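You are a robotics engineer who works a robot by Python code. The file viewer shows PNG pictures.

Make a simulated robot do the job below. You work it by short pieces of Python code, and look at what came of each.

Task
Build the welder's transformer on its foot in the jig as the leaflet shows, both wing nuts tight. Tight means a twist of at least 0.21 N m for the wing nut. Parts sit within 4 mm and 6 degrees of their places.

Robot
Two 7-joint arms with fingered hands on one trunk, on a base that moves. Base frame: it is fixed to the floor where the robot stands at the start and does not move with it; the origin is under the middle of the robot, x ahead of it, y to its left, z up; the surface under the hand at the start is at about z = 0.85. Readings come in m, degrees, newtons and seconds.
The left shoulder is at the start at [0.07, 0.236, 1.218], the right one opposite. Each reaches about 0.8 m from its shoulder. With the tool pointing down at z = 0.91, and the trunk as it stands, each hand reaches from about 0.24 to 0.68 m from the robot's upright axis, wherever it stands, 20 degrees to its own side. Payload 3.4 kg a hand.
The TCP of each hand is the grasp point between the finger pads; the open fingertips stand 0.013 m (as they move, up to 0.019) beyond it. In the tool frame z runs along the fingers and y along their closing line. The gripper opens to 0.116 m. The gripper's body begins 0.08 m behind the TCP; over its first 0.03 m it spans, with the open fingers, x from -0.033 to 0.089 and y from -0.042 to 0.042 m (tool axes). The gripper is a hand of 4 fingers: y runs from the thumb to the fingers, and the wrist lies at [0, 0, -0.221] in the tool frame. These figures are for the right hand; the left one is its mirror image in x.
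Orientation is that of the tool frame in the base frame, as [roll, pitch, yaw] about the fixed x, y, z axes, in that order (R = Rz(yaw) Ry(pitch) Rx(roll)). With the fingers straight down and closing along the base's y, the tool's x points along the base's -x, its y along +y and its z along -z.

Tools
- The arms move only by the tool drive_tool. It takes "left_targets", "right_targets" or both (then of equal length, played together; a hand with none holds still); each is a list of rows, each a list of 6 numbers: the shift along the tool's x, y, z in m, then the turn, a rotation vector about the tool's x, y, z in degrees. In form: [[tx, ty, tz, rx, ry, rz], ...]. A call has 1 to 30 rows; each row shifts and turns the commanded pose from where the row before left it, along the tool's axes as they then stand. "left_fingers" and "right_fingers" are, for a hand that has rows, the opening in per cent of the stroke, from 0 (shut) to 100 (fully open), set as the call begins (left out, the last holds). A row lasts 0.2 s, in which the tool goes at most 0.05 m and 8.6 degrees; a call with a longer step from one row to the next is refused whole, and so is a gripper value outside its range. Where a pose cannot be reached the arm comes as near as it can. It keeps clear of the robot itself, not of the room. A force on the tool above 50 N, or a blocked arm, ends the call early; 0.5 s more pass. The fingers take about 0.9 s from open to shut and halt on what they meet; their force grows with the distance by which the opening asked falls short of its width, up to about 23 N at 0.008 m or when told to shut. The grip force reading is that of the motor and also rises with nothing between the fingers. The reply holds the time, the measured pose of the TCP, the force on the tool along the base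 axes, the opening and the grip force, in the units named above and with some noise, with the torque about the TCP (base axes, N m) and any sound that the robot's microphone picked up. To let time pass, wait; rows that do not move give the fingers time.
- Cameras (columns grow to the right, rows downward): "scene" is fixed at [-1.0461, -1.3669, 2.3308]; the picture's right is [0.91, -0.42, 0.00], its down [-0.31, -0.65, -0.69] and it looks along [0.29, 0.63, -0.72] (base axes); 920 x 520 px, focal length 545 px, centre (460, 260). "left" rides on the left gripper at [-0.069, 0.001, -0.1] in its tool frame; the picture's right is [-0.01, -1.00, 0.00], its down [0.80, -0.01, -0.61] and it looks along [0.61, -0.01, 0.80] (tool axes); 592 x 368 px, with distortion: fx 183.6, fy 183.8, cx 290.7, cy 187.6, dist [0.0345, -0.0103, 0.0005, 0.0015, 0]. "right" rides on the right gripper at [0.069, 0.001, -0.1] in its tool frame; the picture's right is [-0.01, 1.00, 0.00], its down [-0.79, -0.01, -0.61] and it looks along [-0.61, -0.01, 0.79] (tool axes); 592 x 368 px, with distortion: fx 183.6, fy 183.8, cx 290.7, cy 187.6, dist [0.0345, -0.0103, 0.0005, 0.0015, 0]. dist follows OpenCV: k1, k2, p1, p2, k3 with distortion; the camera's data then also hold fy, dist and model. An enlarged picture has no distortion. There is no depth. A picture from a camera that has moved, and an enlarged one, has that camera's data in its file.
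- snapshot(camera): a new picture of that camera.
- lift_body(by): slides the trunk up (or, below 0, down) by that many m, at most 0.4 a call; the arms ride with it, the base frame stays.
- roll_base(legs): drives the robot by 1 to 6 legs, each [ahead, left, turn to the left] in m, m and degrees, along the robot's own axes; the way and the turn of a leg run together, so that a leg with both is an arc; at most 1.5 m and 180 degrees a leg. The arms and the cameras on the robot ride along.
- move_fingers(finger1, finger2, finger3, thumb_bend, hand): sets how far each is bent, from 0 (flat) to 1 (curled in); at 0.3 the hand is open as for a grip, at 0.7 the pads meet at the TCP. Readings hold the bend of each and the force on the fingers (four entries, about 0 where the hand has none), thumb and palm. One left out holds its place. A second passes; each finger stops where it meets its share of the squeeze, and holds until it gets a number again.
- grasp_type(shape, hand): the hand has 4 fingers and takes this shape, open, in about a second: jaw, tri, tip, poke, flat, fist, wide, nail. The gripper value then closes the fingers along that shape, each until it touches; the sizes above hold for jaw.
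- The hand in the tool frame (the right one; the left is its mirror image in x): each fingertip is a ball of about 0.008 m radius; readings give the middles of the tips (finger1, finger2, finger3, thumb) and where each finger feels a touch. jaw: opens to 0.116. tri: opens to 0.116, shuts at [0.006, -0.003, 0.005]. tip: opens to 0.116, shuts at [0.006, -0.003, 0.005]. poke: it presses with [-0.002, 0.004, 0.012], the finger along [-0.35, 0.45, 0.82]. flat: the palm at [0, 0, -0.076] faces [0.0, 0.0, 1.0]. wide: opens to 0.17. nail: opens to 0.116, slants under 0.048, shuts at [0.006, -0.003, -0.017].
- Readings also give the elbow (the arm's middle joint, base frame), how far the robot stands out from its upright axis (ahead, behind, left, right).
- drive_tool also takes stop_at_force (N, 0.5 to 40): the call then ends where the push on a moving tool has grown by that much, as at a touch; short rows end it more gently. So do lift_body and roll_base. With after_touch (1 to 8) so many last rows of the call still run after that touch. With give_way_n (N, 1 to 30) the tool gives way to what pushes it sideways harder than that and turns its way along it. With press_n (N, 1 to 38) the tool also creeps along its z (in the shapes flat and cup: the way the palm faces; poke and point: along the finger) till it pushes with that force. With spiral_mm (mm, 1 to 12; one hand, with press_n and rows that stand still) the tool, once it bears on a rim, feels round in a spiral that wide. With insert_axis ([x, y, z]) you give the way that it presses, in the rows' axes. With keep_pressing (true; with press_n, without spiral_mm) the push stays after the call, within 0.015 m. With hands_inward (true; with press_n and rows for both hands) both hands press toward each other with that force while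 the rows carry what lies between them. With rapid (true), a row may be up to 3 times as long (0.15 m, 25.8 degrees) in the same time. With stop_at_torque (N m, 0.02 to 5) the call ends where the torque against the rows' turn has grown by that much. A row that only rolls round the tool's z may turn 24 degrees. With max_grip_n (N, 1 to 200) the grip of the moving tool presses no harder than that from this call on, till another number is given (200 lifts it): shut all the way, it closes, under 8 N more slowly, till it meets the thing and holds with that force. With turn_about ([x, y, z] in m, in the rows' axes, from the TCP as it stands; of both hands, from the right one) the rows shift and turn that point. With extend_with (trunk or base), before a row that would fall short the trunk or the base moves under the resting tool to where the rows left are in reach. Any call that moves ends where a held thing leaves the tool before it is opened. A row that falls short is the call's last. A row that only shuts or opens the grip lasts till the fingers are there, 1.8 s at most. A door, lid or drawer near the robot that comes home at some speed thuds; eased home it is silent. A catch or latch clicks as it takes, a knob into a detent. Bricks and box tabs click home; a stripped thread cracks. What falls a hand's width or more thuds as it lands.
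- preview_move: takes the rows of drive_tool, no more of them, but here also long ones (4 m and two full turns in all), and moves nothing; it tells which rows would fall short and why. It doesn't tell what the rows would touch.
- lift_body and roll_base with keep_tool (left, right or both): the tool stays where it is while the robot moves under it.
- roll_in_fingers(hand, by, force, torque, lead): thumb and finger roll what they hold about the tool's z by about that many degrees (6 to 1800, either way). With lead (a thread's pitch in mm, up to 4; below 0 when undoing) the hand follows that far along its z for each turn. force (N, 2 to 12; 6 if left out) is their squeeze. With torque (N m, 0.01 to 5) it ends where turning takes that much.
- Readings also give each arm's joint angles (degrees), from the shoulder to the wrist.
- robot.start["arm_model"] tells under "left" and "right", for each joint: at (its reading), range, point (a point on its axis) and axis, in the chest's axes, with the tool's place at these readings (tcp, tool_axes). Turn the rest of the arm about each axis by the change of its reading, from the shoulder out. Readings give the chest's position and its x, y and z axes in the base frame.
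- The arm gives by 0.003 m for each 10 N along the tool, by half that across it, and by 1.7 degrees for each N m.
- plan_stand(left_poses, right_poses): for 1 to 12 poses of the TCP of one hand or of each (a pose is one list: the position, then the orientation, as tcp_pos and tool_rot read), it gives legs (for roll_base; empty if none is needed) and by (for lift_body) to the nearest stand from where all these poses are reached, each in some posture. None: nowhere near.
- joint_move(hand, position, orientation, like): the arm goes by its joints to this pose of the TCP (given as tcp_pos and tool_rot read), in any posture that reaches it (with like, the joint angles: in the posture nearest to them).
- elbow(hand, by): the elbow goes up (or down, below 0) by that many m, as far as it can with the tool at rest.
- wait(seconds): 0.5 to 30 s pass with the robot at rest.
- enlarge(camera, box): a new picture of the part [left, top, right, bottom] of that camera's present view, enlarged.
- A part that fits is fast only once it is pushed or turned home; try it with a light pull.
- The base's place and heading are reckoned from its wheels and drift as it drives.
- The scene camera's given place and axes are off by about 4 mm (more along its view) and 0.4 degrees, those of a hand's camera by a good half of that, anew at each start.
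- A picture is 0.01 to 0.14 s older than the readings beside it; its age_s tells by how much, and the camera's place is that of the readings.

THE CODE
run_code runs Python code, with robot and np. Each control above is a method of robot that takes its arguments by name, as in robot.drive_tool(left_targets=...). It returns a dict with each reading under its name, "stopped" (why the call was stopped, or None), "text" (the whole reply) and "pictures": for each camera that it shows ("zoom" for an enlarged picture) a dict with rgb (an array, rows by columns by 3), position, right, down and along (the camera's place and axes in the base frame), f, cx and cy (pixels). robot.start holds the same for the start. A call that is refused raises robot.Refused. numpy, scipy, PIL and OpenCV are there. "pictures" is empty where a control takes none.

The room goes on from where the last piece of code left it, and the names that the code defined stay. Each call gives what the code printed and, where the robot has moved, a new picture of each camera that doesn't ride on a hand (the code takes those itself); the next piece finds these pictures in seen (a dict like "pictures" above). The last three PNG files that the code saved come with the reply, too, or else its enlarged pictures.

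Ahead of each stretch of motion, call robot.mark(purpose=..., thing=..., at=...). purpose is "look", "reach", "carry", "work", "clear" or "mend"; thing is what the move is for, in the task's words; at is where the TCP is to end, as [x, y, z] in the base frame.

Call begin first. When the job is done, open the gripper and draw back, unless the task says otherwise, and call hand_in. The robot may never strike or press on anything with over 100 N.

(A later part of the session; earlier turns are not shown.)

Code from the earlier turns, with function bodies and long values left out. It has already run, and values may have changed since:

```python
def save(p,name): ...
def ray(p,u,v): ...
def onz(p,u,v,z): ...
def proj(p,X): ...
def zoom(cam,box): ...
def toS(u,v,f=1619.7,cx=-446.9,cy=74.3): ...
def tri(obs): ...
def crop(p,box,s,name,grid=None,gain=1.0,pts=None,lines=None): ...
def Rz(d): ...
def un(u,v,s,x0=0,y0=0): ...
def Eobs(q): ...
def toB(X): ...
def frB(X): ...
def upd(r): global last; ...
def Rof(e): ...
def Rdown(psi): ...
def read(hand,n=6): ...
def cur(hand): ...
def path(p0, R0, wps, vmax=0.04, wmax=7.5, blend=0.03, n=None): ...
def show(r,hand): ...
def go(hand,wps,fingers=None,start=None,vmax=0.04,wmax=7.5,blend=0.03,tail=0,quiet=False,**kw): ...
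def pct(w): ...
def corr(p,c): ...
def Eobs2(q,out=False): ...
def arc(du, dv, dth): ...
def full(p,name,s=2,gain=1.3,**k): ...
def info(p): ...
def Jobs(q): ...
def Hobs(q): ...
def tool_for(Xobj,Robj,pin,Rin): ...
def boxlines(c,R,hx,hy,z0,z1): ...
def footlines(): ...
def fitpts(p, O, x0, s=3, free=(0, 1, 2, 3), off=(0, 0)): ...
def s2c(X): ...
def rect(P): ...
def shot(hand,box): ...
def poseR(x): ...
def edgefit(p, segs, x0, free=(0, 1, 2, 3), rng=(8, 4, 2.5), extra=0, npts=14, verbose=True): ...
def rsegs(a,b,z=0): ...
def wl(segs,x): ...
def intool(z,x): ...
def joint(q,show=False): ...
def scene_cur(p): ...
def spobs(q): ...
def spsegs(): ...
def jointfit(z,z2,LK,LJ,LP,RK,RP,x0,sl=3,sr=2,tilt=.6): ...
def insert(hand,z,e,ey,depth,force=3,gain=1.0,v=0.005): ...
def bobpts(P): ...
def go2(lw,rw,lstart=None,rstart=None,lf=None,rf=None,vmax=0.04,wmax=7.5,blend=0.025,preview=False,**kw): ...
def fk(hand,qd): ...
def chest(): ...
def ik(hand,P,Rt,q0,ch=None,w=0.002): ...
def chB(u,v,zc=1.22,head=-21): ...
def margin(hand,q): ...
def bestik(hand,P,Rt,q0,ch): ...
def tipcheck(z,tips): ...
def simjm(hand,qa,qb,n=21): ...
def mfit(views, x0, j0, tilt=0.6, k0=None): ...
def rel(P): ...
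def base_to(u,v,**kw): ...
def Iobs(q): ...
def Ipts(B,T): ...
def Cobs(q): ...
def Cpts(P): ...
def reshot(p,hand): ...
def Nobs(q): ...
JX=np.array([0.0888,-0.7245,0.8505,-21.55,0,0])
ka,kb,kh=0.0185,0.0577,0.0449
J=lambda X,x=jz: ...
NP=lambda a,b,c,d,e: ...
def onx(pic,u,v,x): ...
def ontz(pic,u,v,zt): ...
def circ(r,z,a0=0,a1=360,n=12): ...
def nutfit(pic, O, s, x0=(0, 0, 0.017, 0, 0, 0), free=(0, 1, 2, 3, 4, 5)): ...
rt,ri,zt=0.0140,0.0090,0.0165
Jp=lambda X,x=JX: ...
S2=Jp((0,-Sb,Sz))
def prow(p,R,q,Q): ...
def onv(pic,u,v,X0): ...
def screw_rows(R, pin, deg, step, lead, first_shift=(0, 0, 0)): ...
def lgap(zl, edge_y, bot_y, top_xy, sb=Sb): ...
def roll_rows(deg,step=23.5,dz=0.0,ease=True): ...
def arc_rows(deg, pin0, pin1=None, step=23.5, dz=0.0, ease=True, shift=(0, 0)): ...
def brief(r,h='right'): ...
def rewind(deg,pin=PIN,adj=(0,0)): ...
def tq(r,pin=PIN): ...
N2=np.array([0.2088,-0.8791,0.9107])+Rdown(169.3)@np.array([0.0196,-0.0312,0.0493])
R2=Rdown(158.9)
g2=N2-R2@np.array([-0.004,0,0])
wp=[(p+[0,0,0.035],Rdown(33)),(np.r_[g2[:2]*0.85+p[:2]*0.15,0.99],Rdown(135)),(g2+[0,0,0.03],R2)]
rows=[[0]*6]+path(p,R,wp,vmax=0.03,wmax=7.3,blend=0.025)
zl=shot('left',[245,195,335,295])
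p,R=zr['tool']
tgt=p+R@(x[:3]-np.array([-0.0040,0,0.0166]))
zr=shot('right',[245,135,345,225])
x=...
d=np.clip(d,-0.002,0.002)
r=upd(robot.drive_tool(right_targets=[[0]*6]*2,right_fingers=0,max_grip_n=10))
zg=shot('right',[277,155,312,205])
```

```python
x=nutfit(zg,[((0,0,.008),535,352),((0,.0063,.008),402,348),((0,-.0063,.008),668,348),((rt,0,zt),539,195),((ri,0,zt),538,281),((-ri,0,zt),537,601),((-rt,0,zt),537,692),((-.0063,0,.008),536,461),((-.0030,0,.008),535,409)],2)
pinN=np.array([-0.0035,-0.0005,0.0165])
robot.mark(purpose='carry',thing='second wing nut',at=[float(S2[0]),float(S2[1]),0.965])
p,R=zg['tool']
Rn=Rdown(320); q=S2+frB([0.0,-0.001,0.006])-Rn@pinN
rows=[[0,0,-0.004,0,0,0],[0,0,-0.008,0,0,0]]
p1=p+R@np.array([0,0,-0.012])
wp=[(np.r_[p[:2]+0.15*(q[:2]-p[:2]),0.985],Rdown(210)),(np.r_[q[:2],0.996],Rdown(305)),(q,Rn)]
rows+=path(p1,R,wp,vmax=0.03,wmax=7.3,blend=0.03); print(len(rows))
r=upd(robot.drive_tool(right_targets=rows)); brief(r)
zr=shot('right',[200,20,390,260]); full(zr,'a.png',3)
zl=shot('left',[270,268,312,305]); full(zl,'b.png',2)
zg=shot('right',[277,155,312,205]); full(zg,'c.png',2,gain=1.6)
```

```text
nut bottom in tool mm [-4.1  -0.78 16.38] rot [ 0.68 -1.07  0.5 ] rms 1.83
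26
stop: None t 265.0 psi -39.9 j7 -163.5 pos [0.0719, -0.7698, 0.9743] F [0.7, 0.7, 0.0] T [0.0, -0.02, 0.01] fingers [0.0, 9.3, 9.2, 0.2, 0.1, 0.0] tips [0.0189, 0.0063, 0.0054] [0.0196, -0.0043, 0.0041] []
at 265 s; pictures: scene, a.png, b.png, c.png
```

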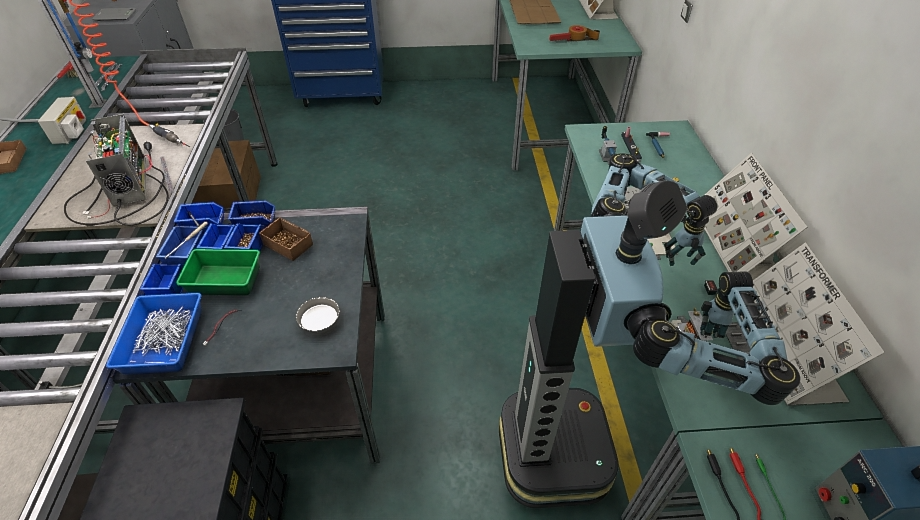

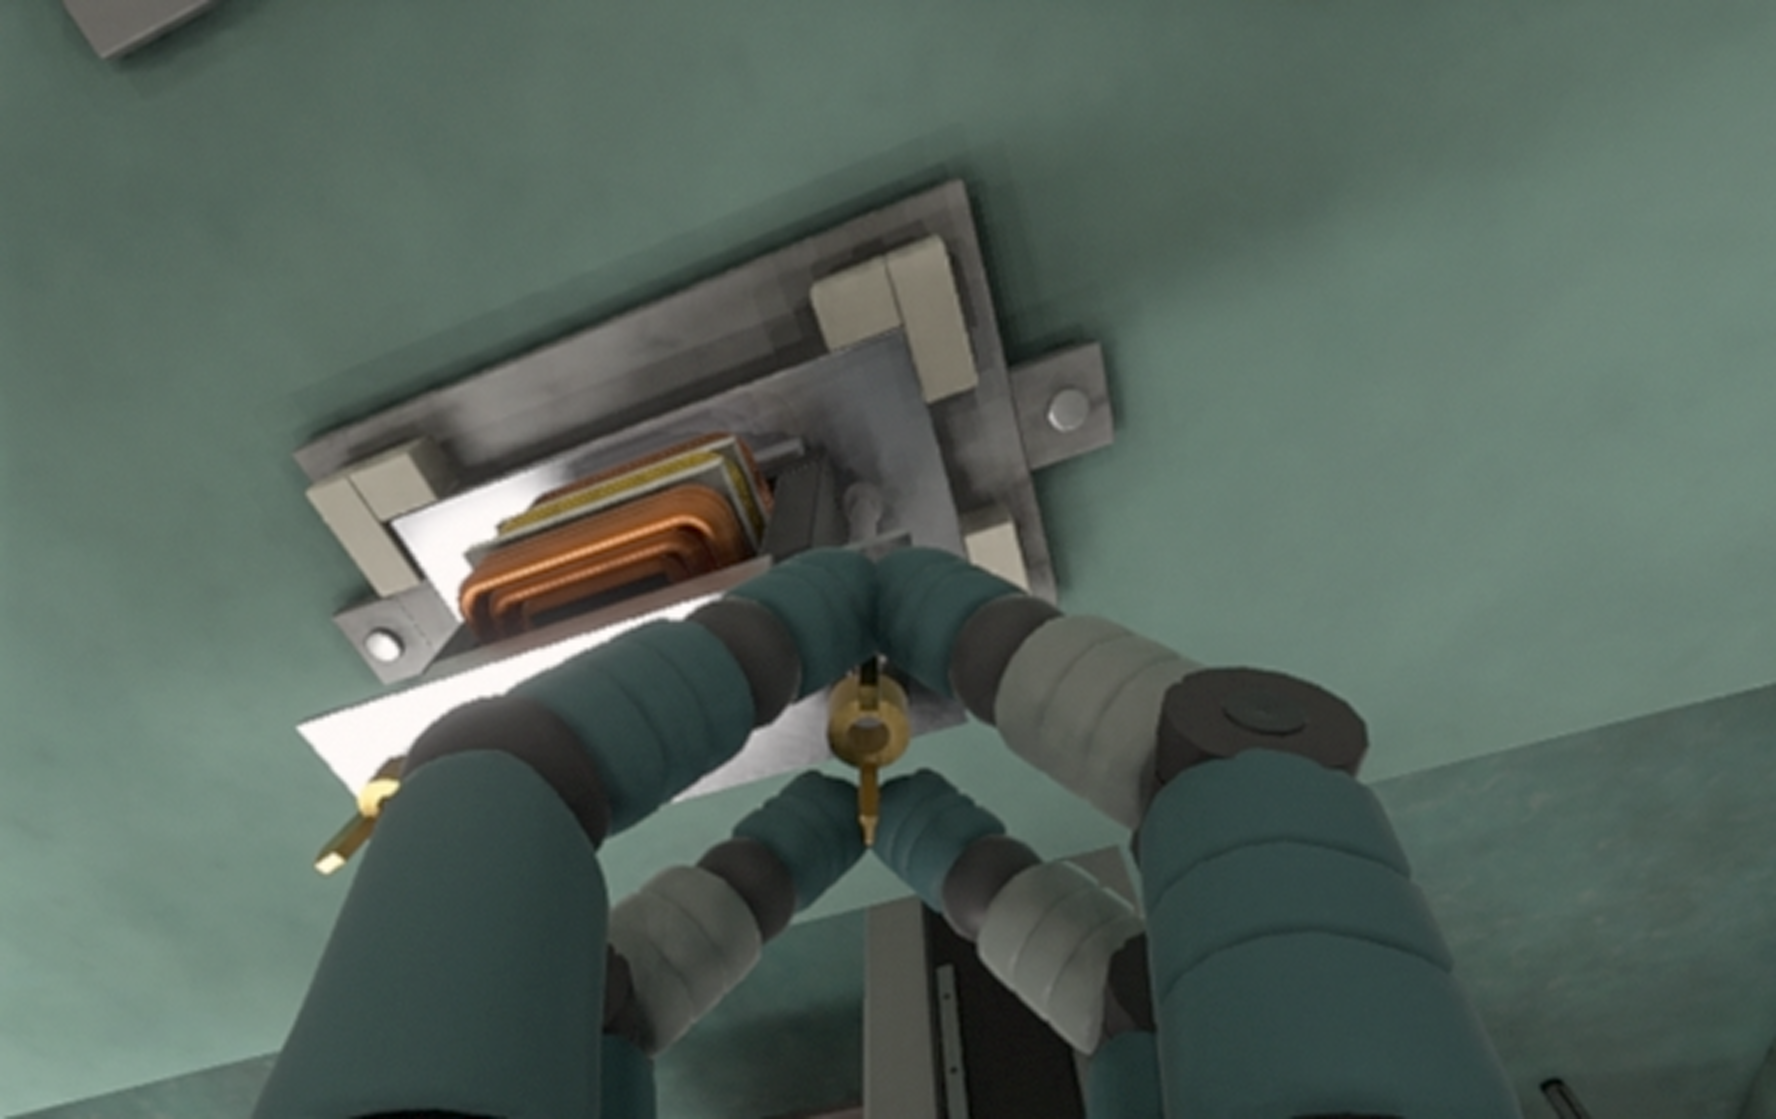

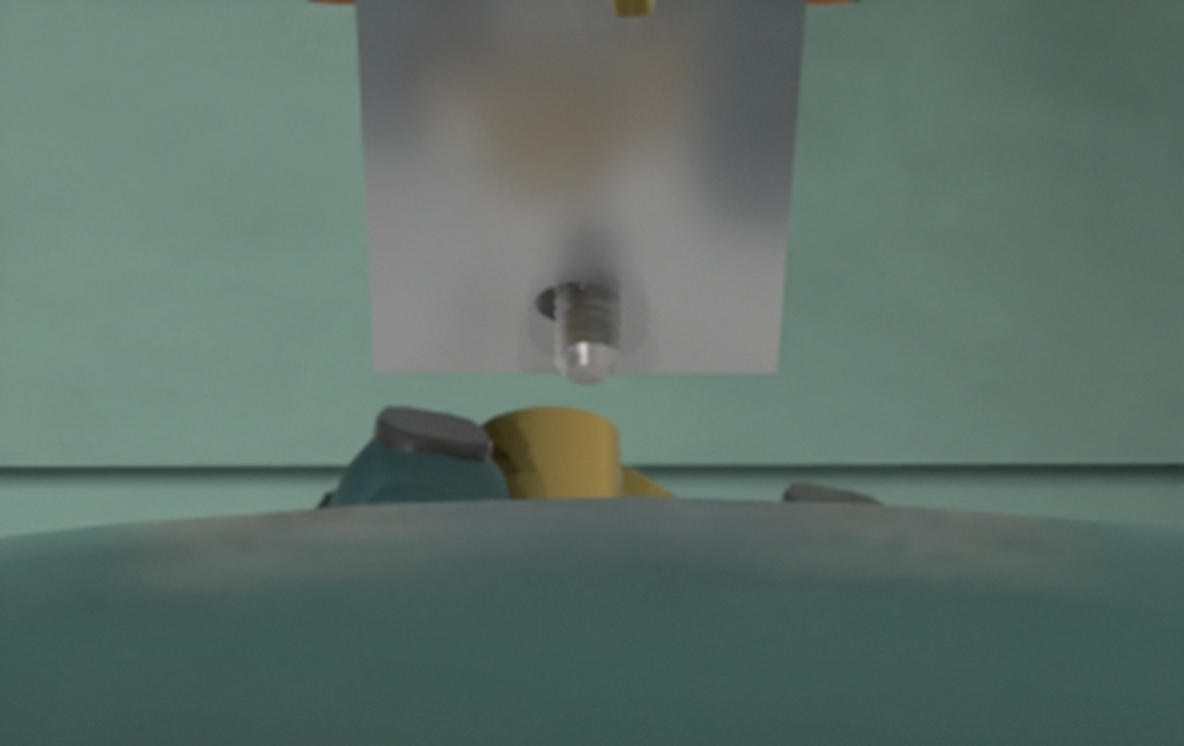

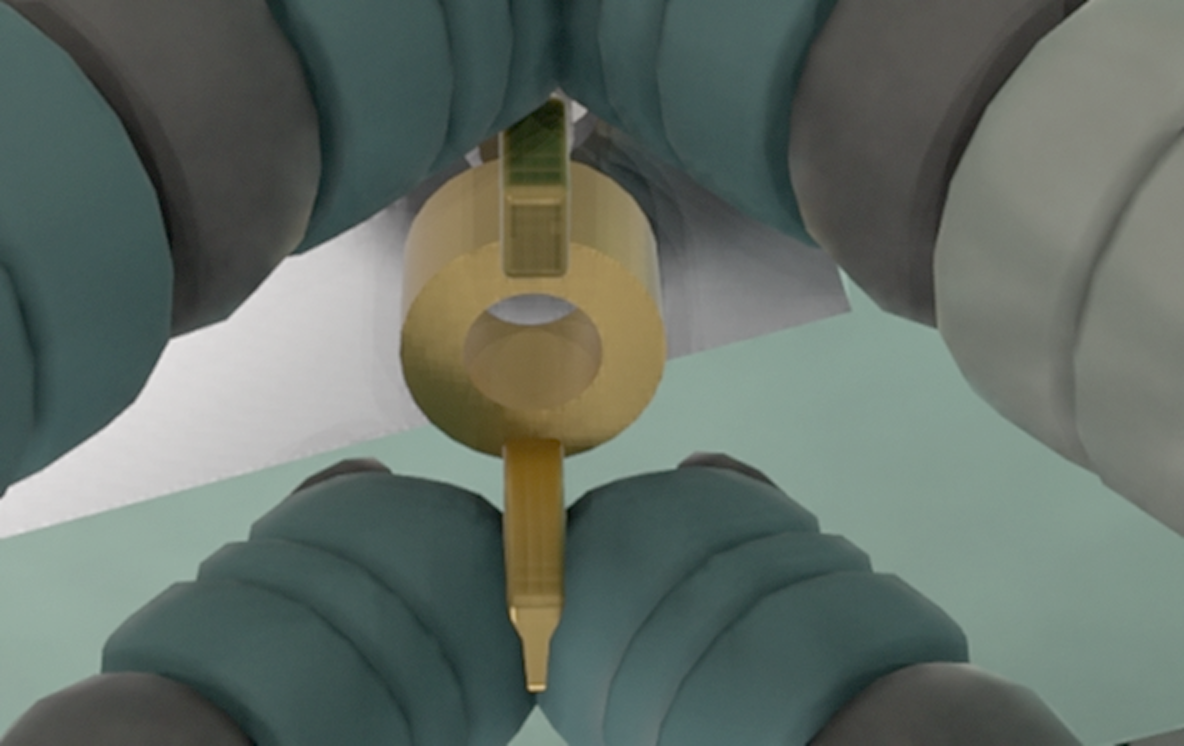

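```python
O=[((Ba,Bb,Bz),306,489),((Bi,Bb,Bz),384,596),((Ba,Bs,Bz),404,452),((Ba,-Bb,Bz),941,242),((Bi,-Bb,Bz),976,386),((Ba,-Bs,Bz),813,291),((-Bi,-Bb,Bz),1009,519),((ka-.001,kb,0.0927),297,727),((-ka-.0013,-kb,0.0942),967,719)]
jr=fitpts(zr,O,JX[:4])
p,R=zr['tool']
pinN=np.array([-0.0041,-0.0008,0.0164])
st=Jp((0,-Sb,Sz),jr); print('stud tip in tool',R.T@(st-p)); print('nut - stud',toB(p+R@pinN-st))
zb=shot('right',[265,105,325,200]); full(zb,'b.png',3,gain=1.7,lines=[(Jp((0,-Sb,Fz),jr),Jp((0,-Sb,Sz),jr))],pts=[st])
A=onv(zl,*un(587,372,2),S2);Bn=onv(zl,*un(551,437,2),S2);print('left view nutbottom-studtip',toB(Bn-A))
```

```text
fit [  0.0884  -0.7255   0.8499 -21.3441   0.       0.    ] rms px 0.62 max 1.19
stud tip in tool [-0.0004 -0.0022  0.023 ]
nut - stud [-0.004  -0.0001  0.0066]
left view nutbottom-studtip [-0.0032 -0.      0.0055]
at 265 s; pictures: b.png
```

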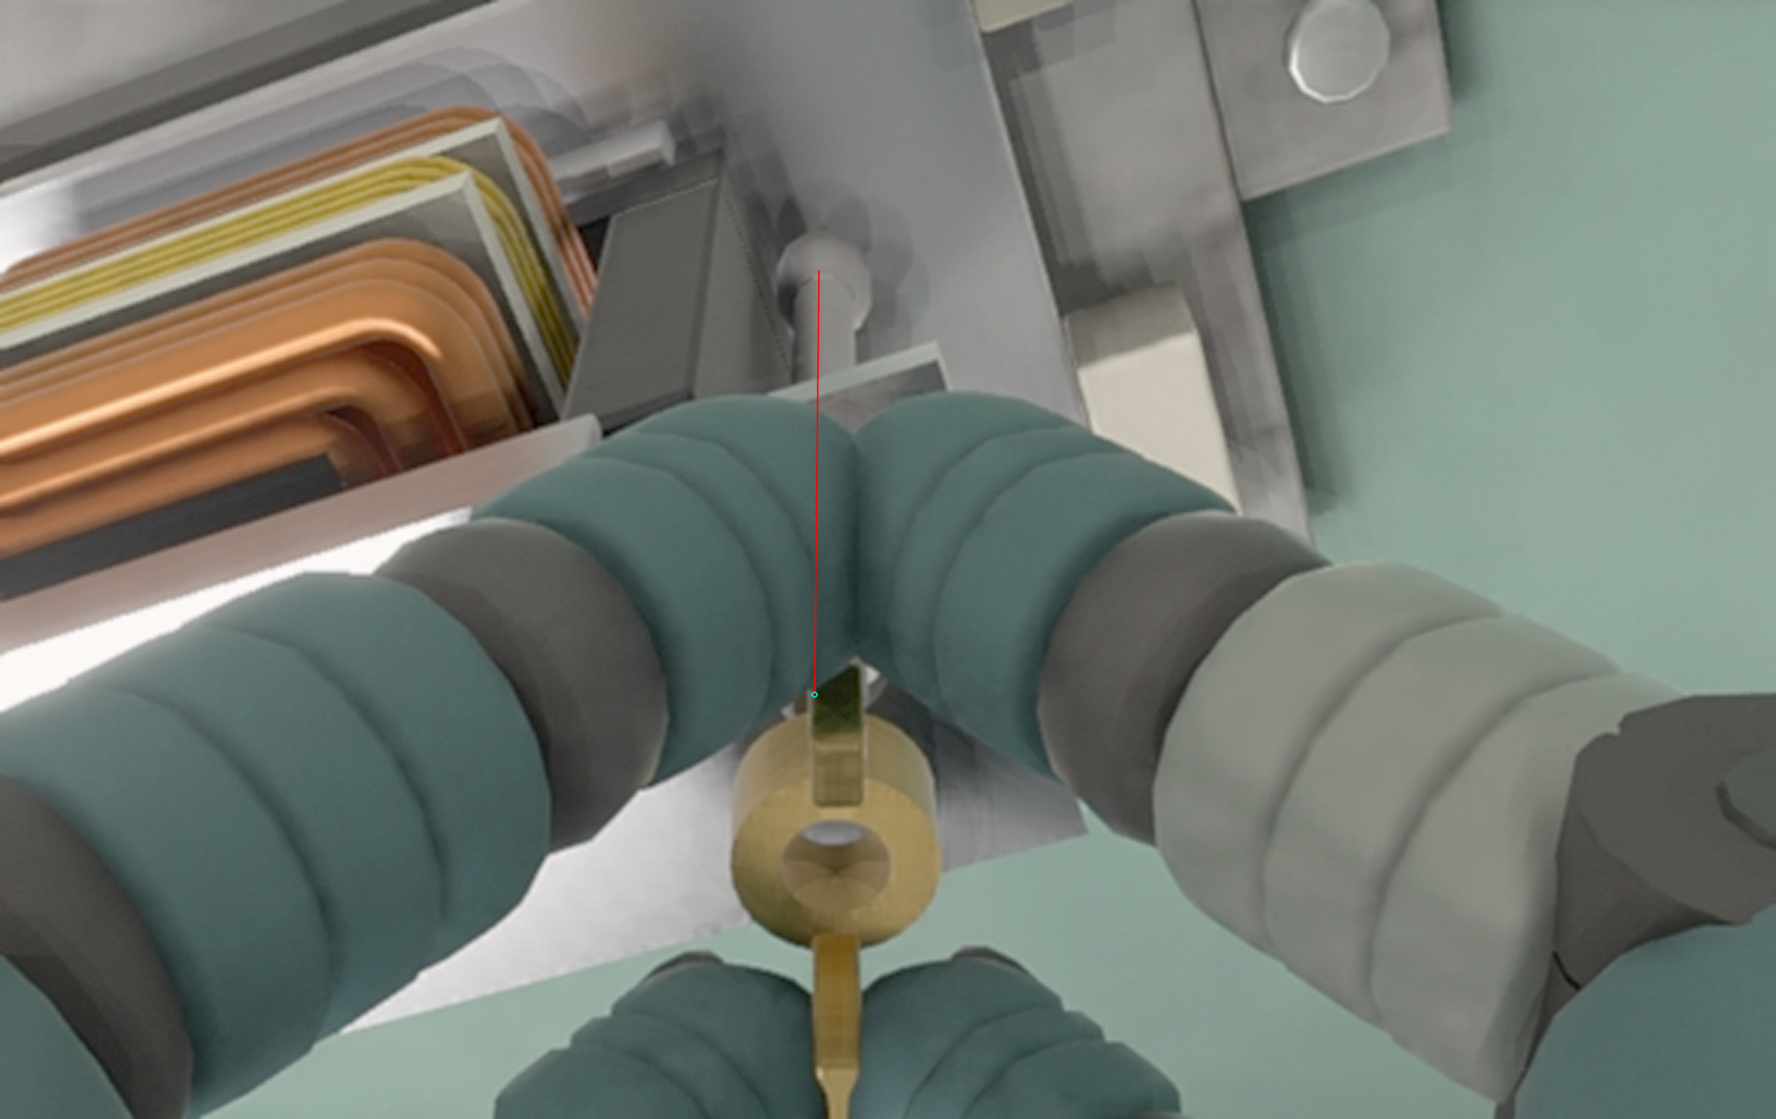

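```python
p,R=zr['tool']
d=frB([0.0031,-0.0002,0])
rows=[[float(v) for v in list(R.T@(d+[0,0,-0.002]))+[0,0,0]],[0,0,0.002,0,0,0]]
r=upd(robot.drive_tool(right_targets=rows)); brief(r)
zl=shot('left',[270,268,312,305]); full(zl,'a.png',2)
zb=shot('right',[265,105,325,200]); full(zb,'b.png',3,gain=1.7)
```

```text
stop: None t 265.8 psi -39.9 j7 -164.2 pos [0.0761, -0.7719, 0.9711] F [0.3, -0.8, -0.2] T [0.04, -0.01, 0.0] fingers [0.0, 9.1, 9.2, 0.1, 0.0, 0.1] tips [0.0189, 0.0063, 0.0054] [0.0196, -0.0043, 0.0041] []
at 266 s; pictures: scene, a.png, b.png
```

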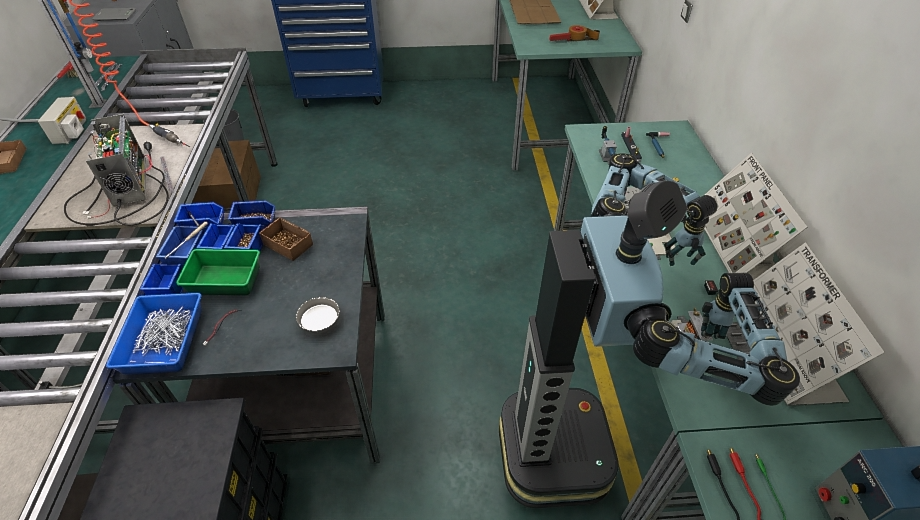

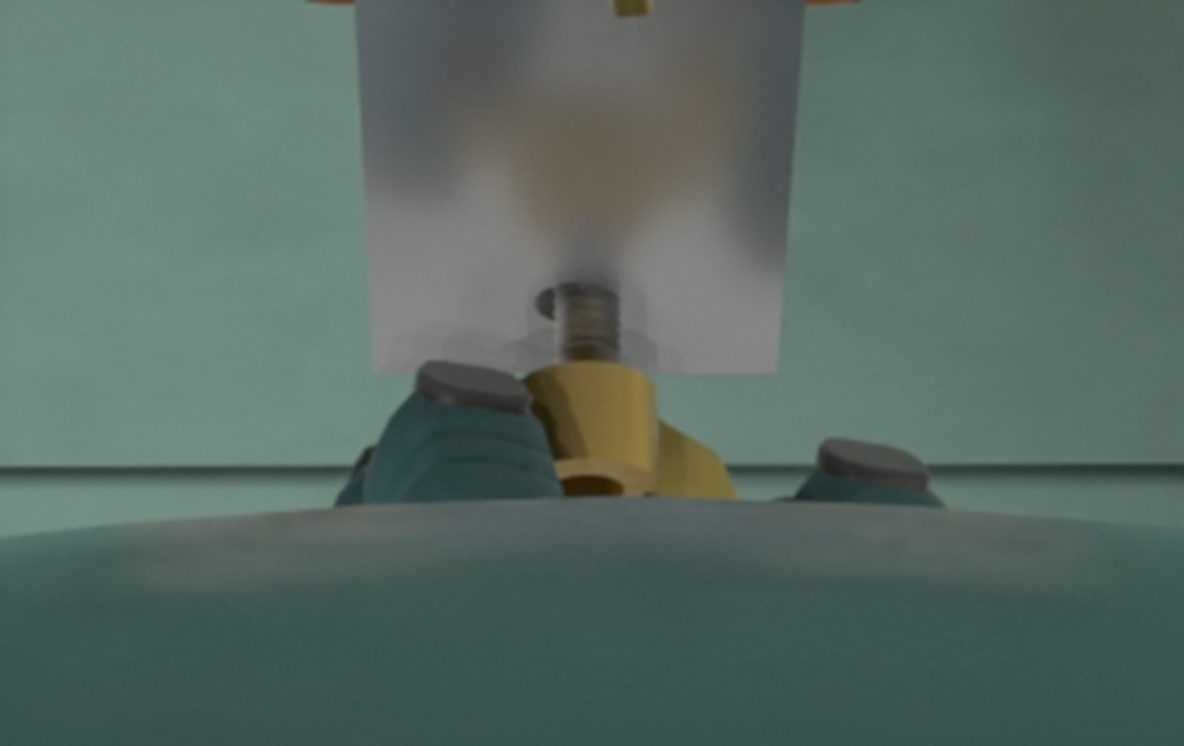

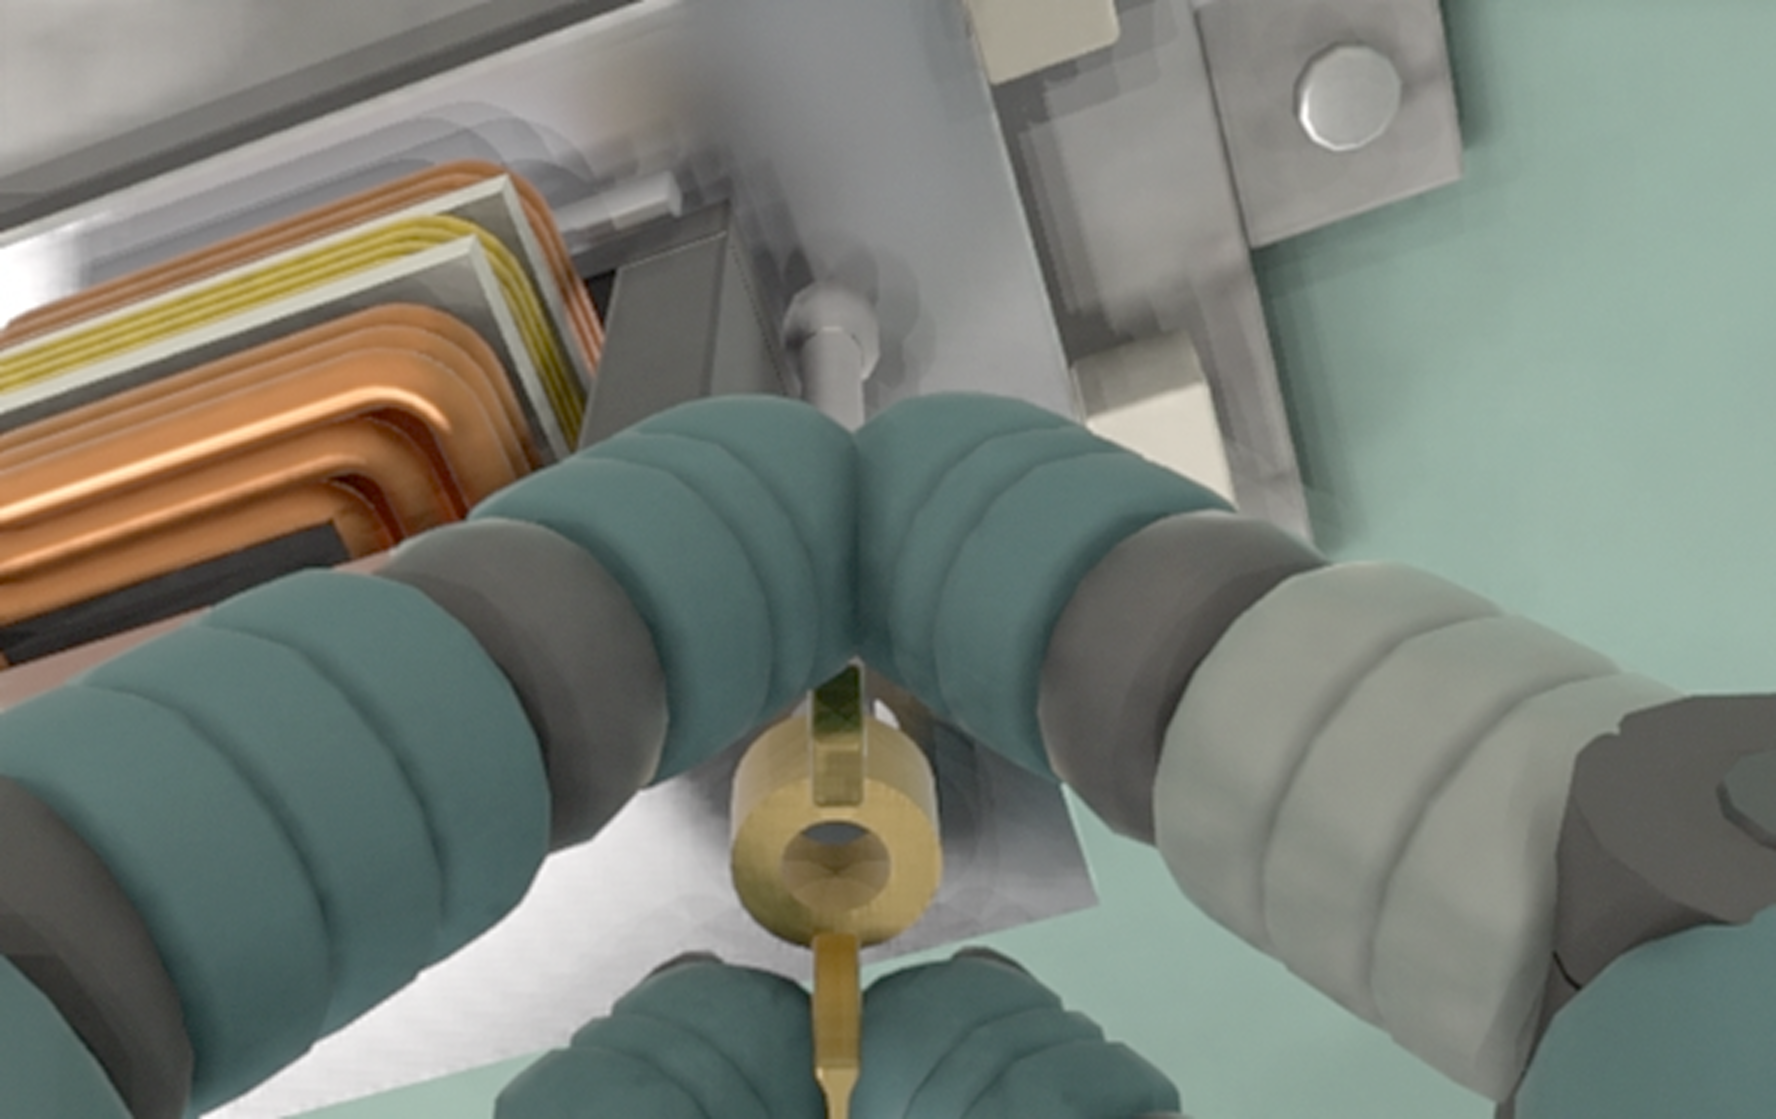

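```python
rows=[[0,0.0003,0.001,0,0,0]]+[[0,0,0.0008,0,0,0]]*4+[[0,0,0.0005,0,0,0]]*3+[[0]*6]*2
r=upd(robot.drive_tool(right_targets=rows,stop_at_force=1.8)); brief(r)
zl=shot('left',[270,268,312,305]); full(zl,'a.png',2)
zg=shot('right',[277,155,312,205]); full(zg,'c.png',2,gain=1.6)
```

```text
stop: stopped in row 9 (right hand): the force on the tool changed by as much as was asked; the commanded pose now lies on the row's line, as far along as the tool got t 268.1 psi -40.0 j7 -164.1 pos [0.0761, -0.7716, 0.9648] F [-0.5, -0.3, -2.6] T [-0.03, -0.01, 0.02] fingers [0.0, 8.2, 8.6, 0.1, 0.1, 0.0] tips [0.0189, 0.0063, 0.0054] [0.0196, -0.0043, 0.0041] []
at 268 s; pictures: scene, a.png, c.png
```

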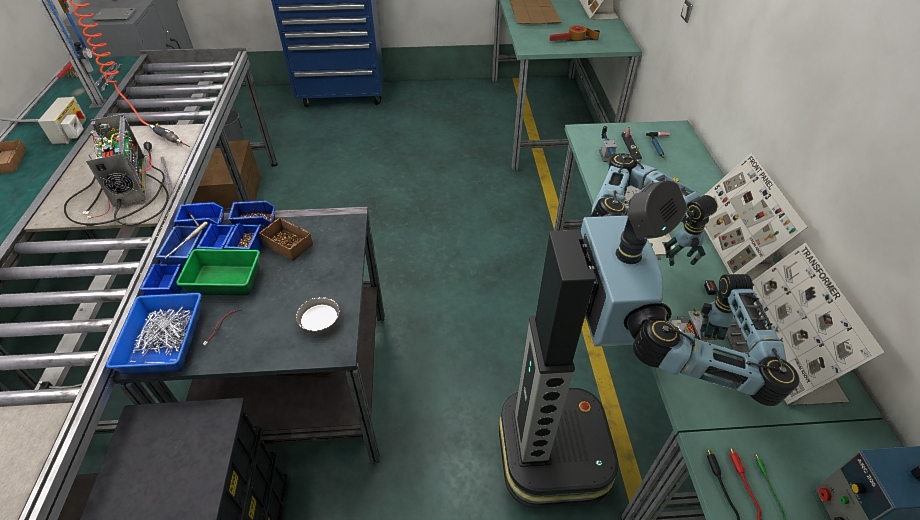

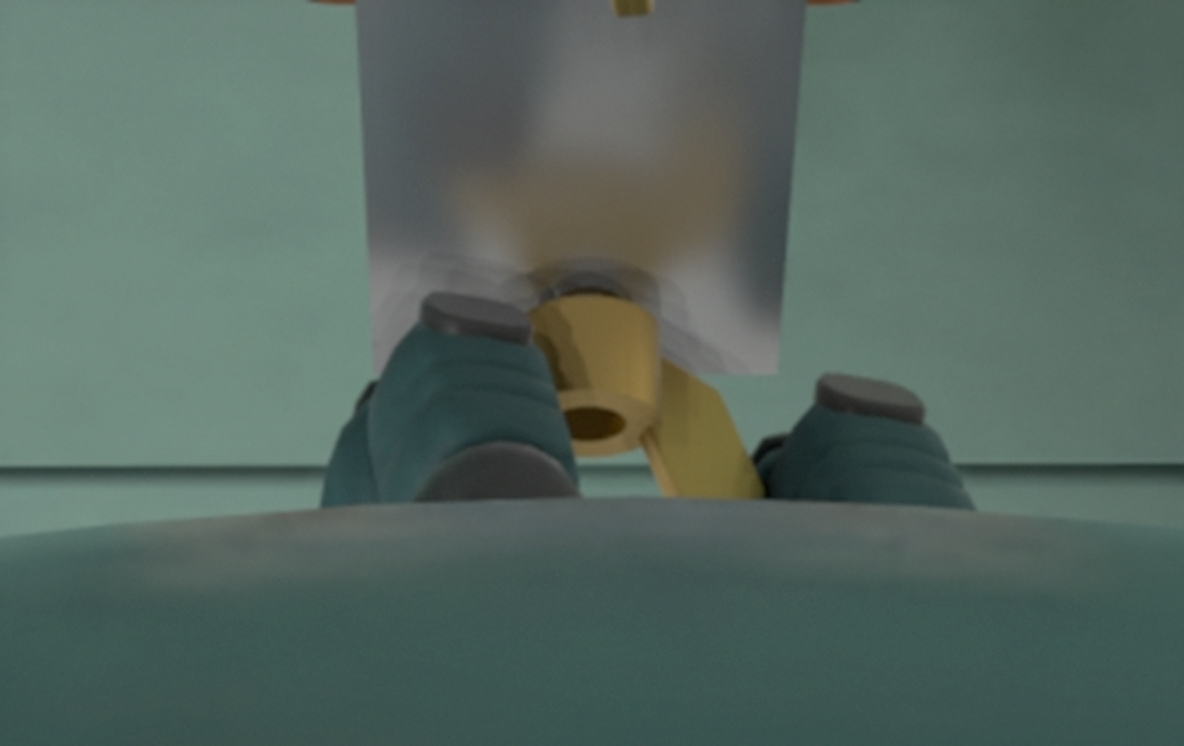

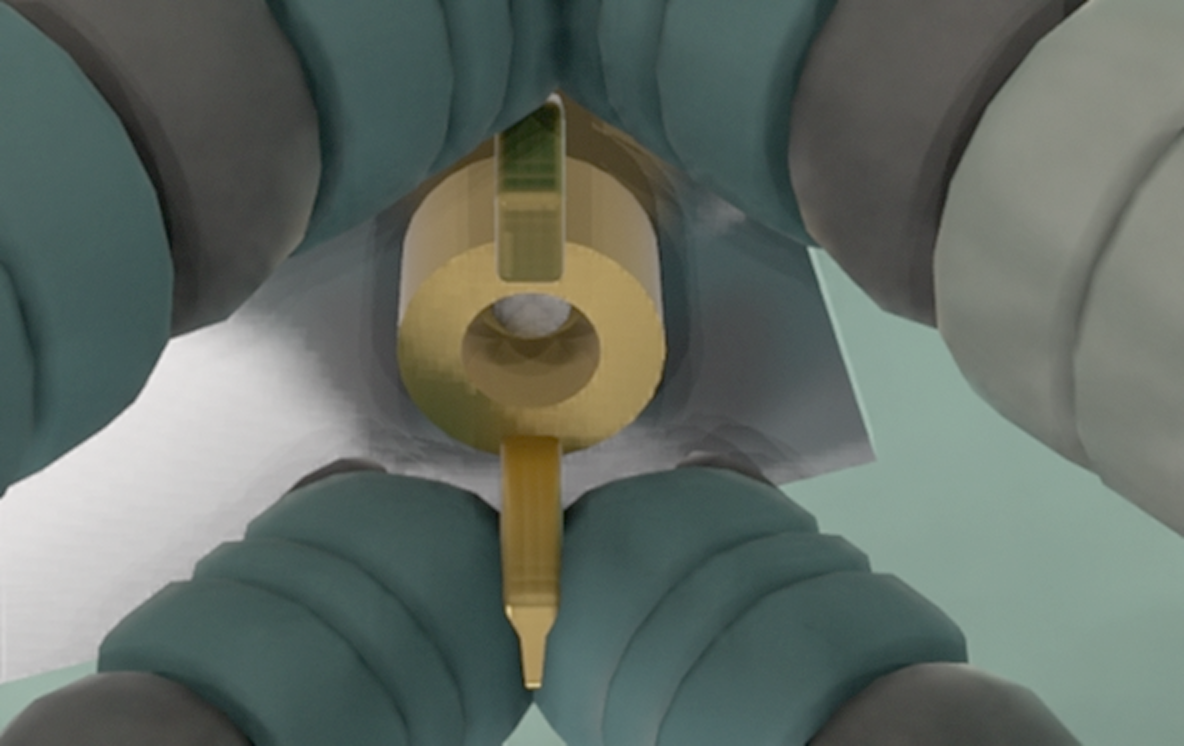

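```python
robot.mark(purpose='work',thing='second wing nut',at=[float(S2[0]),float(S2[1]),0.961])
PN=(-0.0039,-0.0008)
rows=[[0,0,0.0006,0,0,4]]+arc_rows(328,PN,step=16,dz=0.0009)+[[0]*6]*2
r=upd(robot.drive_tool(right_targets=rows,stop_at_torque=0.15)); brief(r); print('torque about stud',tq(r,PN))
zl=shot('left',[270,268,312,305]); full(zl,'a.png',2)
zg=shot('right',[277,155,312,205]); full(zg,'c.png',2,gain=1.6)
```

```text
stop: None t 273.1 psi -12.1 j7 166.1 pos [0.0774, -0.7706, 0.9641] F [1.51, -2.16, -0.12] T [-0.03, -0.05, 0.02] fingers [0.0, 9.4, 7.9, 0.0, 0.0, 0.1] tips [0.0189, 0.0063, 0.0054] [0.0196, -0.0043, 0.0041] []
torque about stud 0.014505014914924804
at 273 s; pictures: scene, a.png, c.png
```

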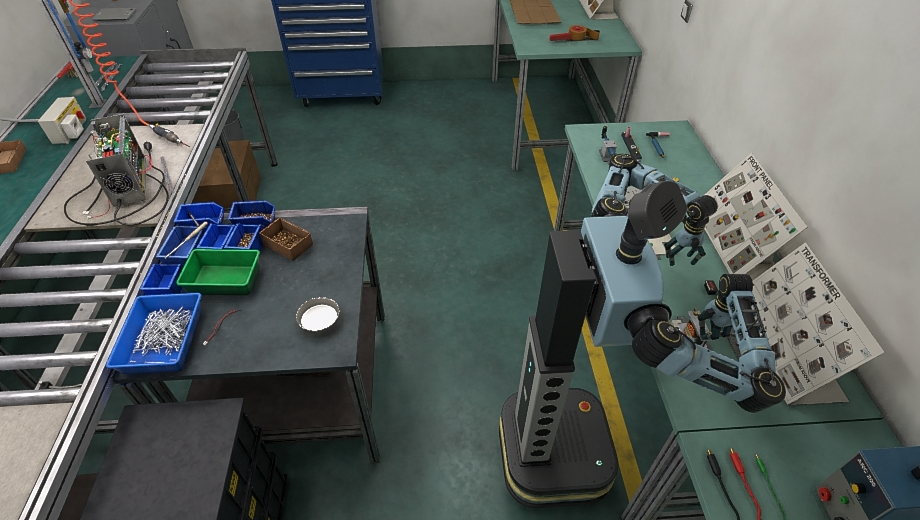

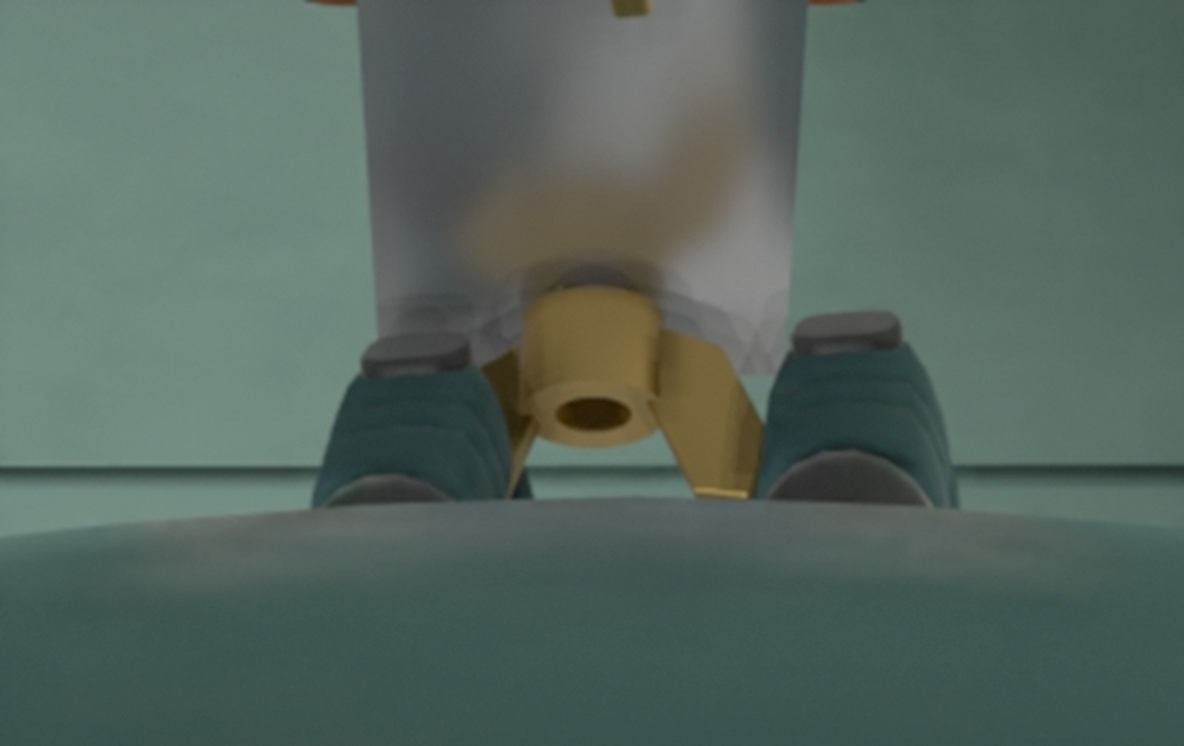

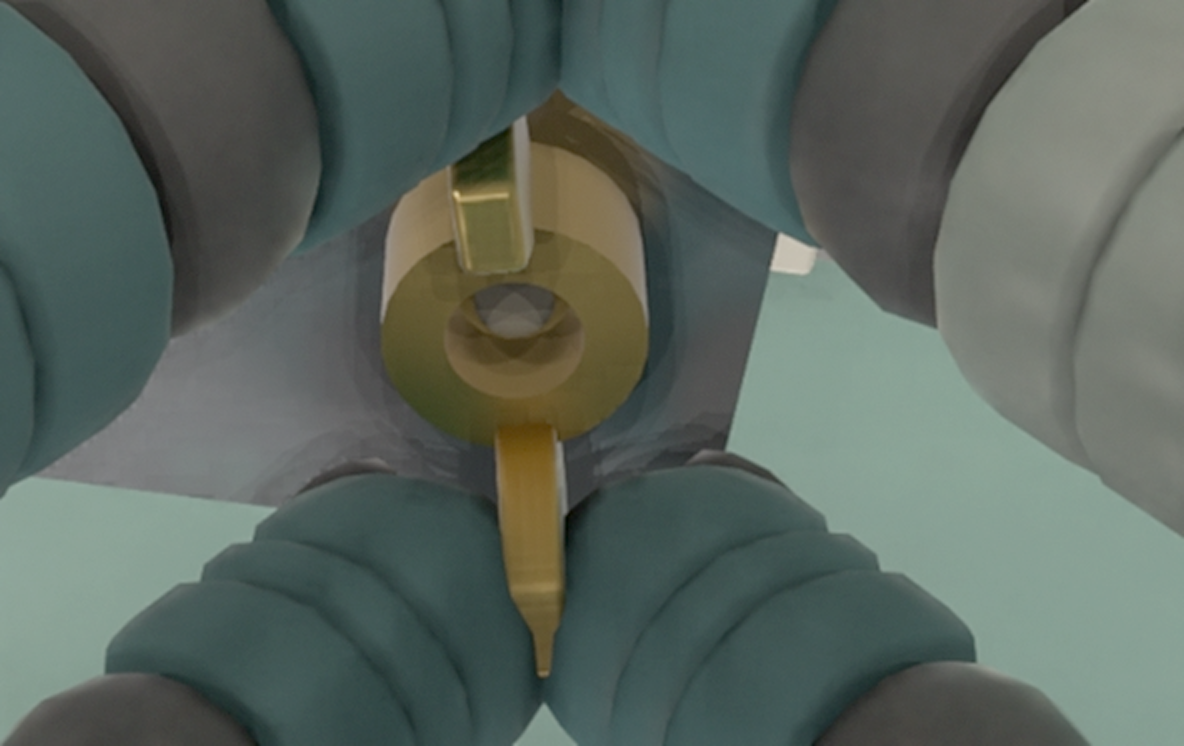

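```python
PN=(-0.005,0.0)
rows=[[0]*6]+arc_rows(-337,(-0.0026,-0.0009),PN,step=20.5)
r=upd(robot.drive_tool(right_targets=rows,right_fingers=float(pct(0.028)))); brief(r)
zg=shot('right',[245,135,345,225]); full(zg,'a.png',3,gain=1.4)
```

```text
stop: None t 278.1 psi -34.9 j7 -169.8 pos [0.0772, -0.7721, 0.9648] F [-0.2, -0.1, -0.3] T [0.01, -0.03, 0.0] fingers [0.0, 0.1, 0.1, 0.0, 0.1, 0.0] tips [0.019, 0.0218, 0.0051] [0.0187, -0.0217, 0.0048] []
at 278 s; pictures: scene, a.png
```

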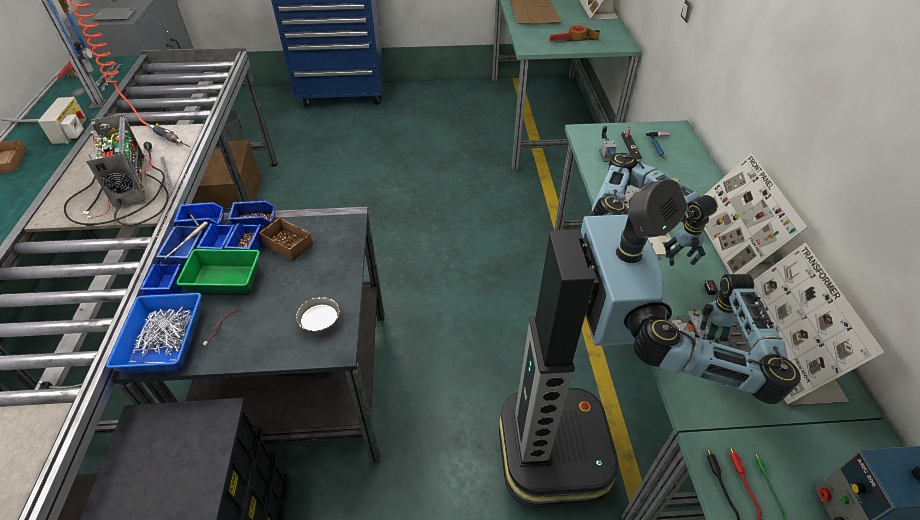

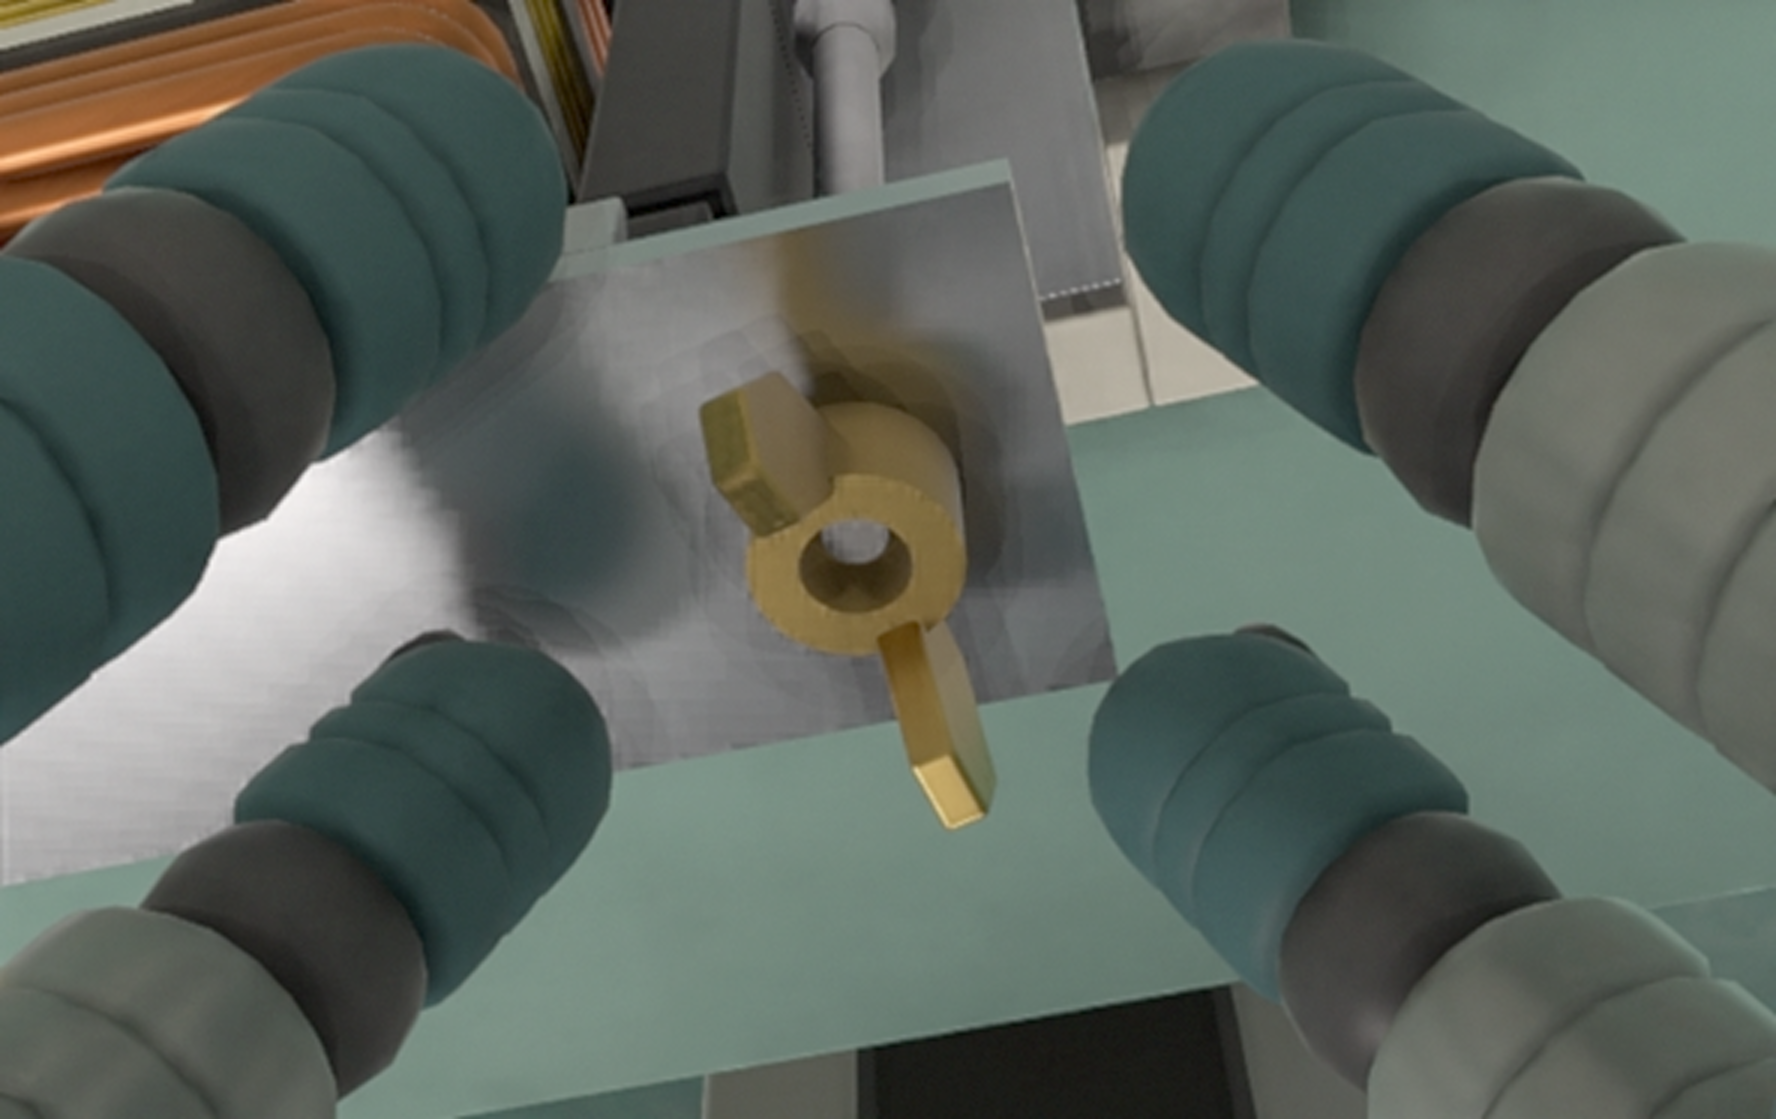

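```python
x=nutfit(zg,[((0,0,.008),856,566),((rt,0,zt),737,479),((ri,0,zt),782,528),((-ri,0,zt),933,763),((-rt,0,zt),966,822)],3,x0=(-0.005,0,0.016,0,0,-27),free=(0,1,2,5))
PN=(-0.0058,0.0)
d=np.clip([x[0]-PN[0],x[1]-PN[1],x[2]-0.0165],-0.0015,0.0015)
rows=[[float(d[0]),float(d[1]),float(d[2]),0,0,0],[0]*6,[0]*6]+arc_rows(338,PN,step=17,dz=0.0009)+[[0]*6]*2
r=upd(robot.drive_tool(right_targets=rows,right_fingers=0,max_grip_n=8,stop_at_torque=0.15)); brief(r); print('torque about stud',tq(r,PN))
zl=shot('left',[270,268,312,305]); full(zl,'a.png',2)
zg=shot('right',[277,155,312,205]); full(zg,'c.png',2,gain=1.6)
```

```text
nut bottom in tool mm [-7.14  0.6  18.35] rot [  0.     0.   -27.67] rms 1.55
stop: None t 283.3 psi -13.0 j7 166.6 pos [0.0775, -0.769, 0.9639] F [-1.63, -1.38, 1.7] T [0.02, 0.01, 0.02] fingers [0.1, 0.0, 0.1, 0.1, 0.1, 0.1] tips [0.0194, 0.0044, 0.0054] [0.019, -0.006, 0.0039] []
torque about stud 0.010163994196304538
at 283 s; pictures: scene, a.png, c.png
```

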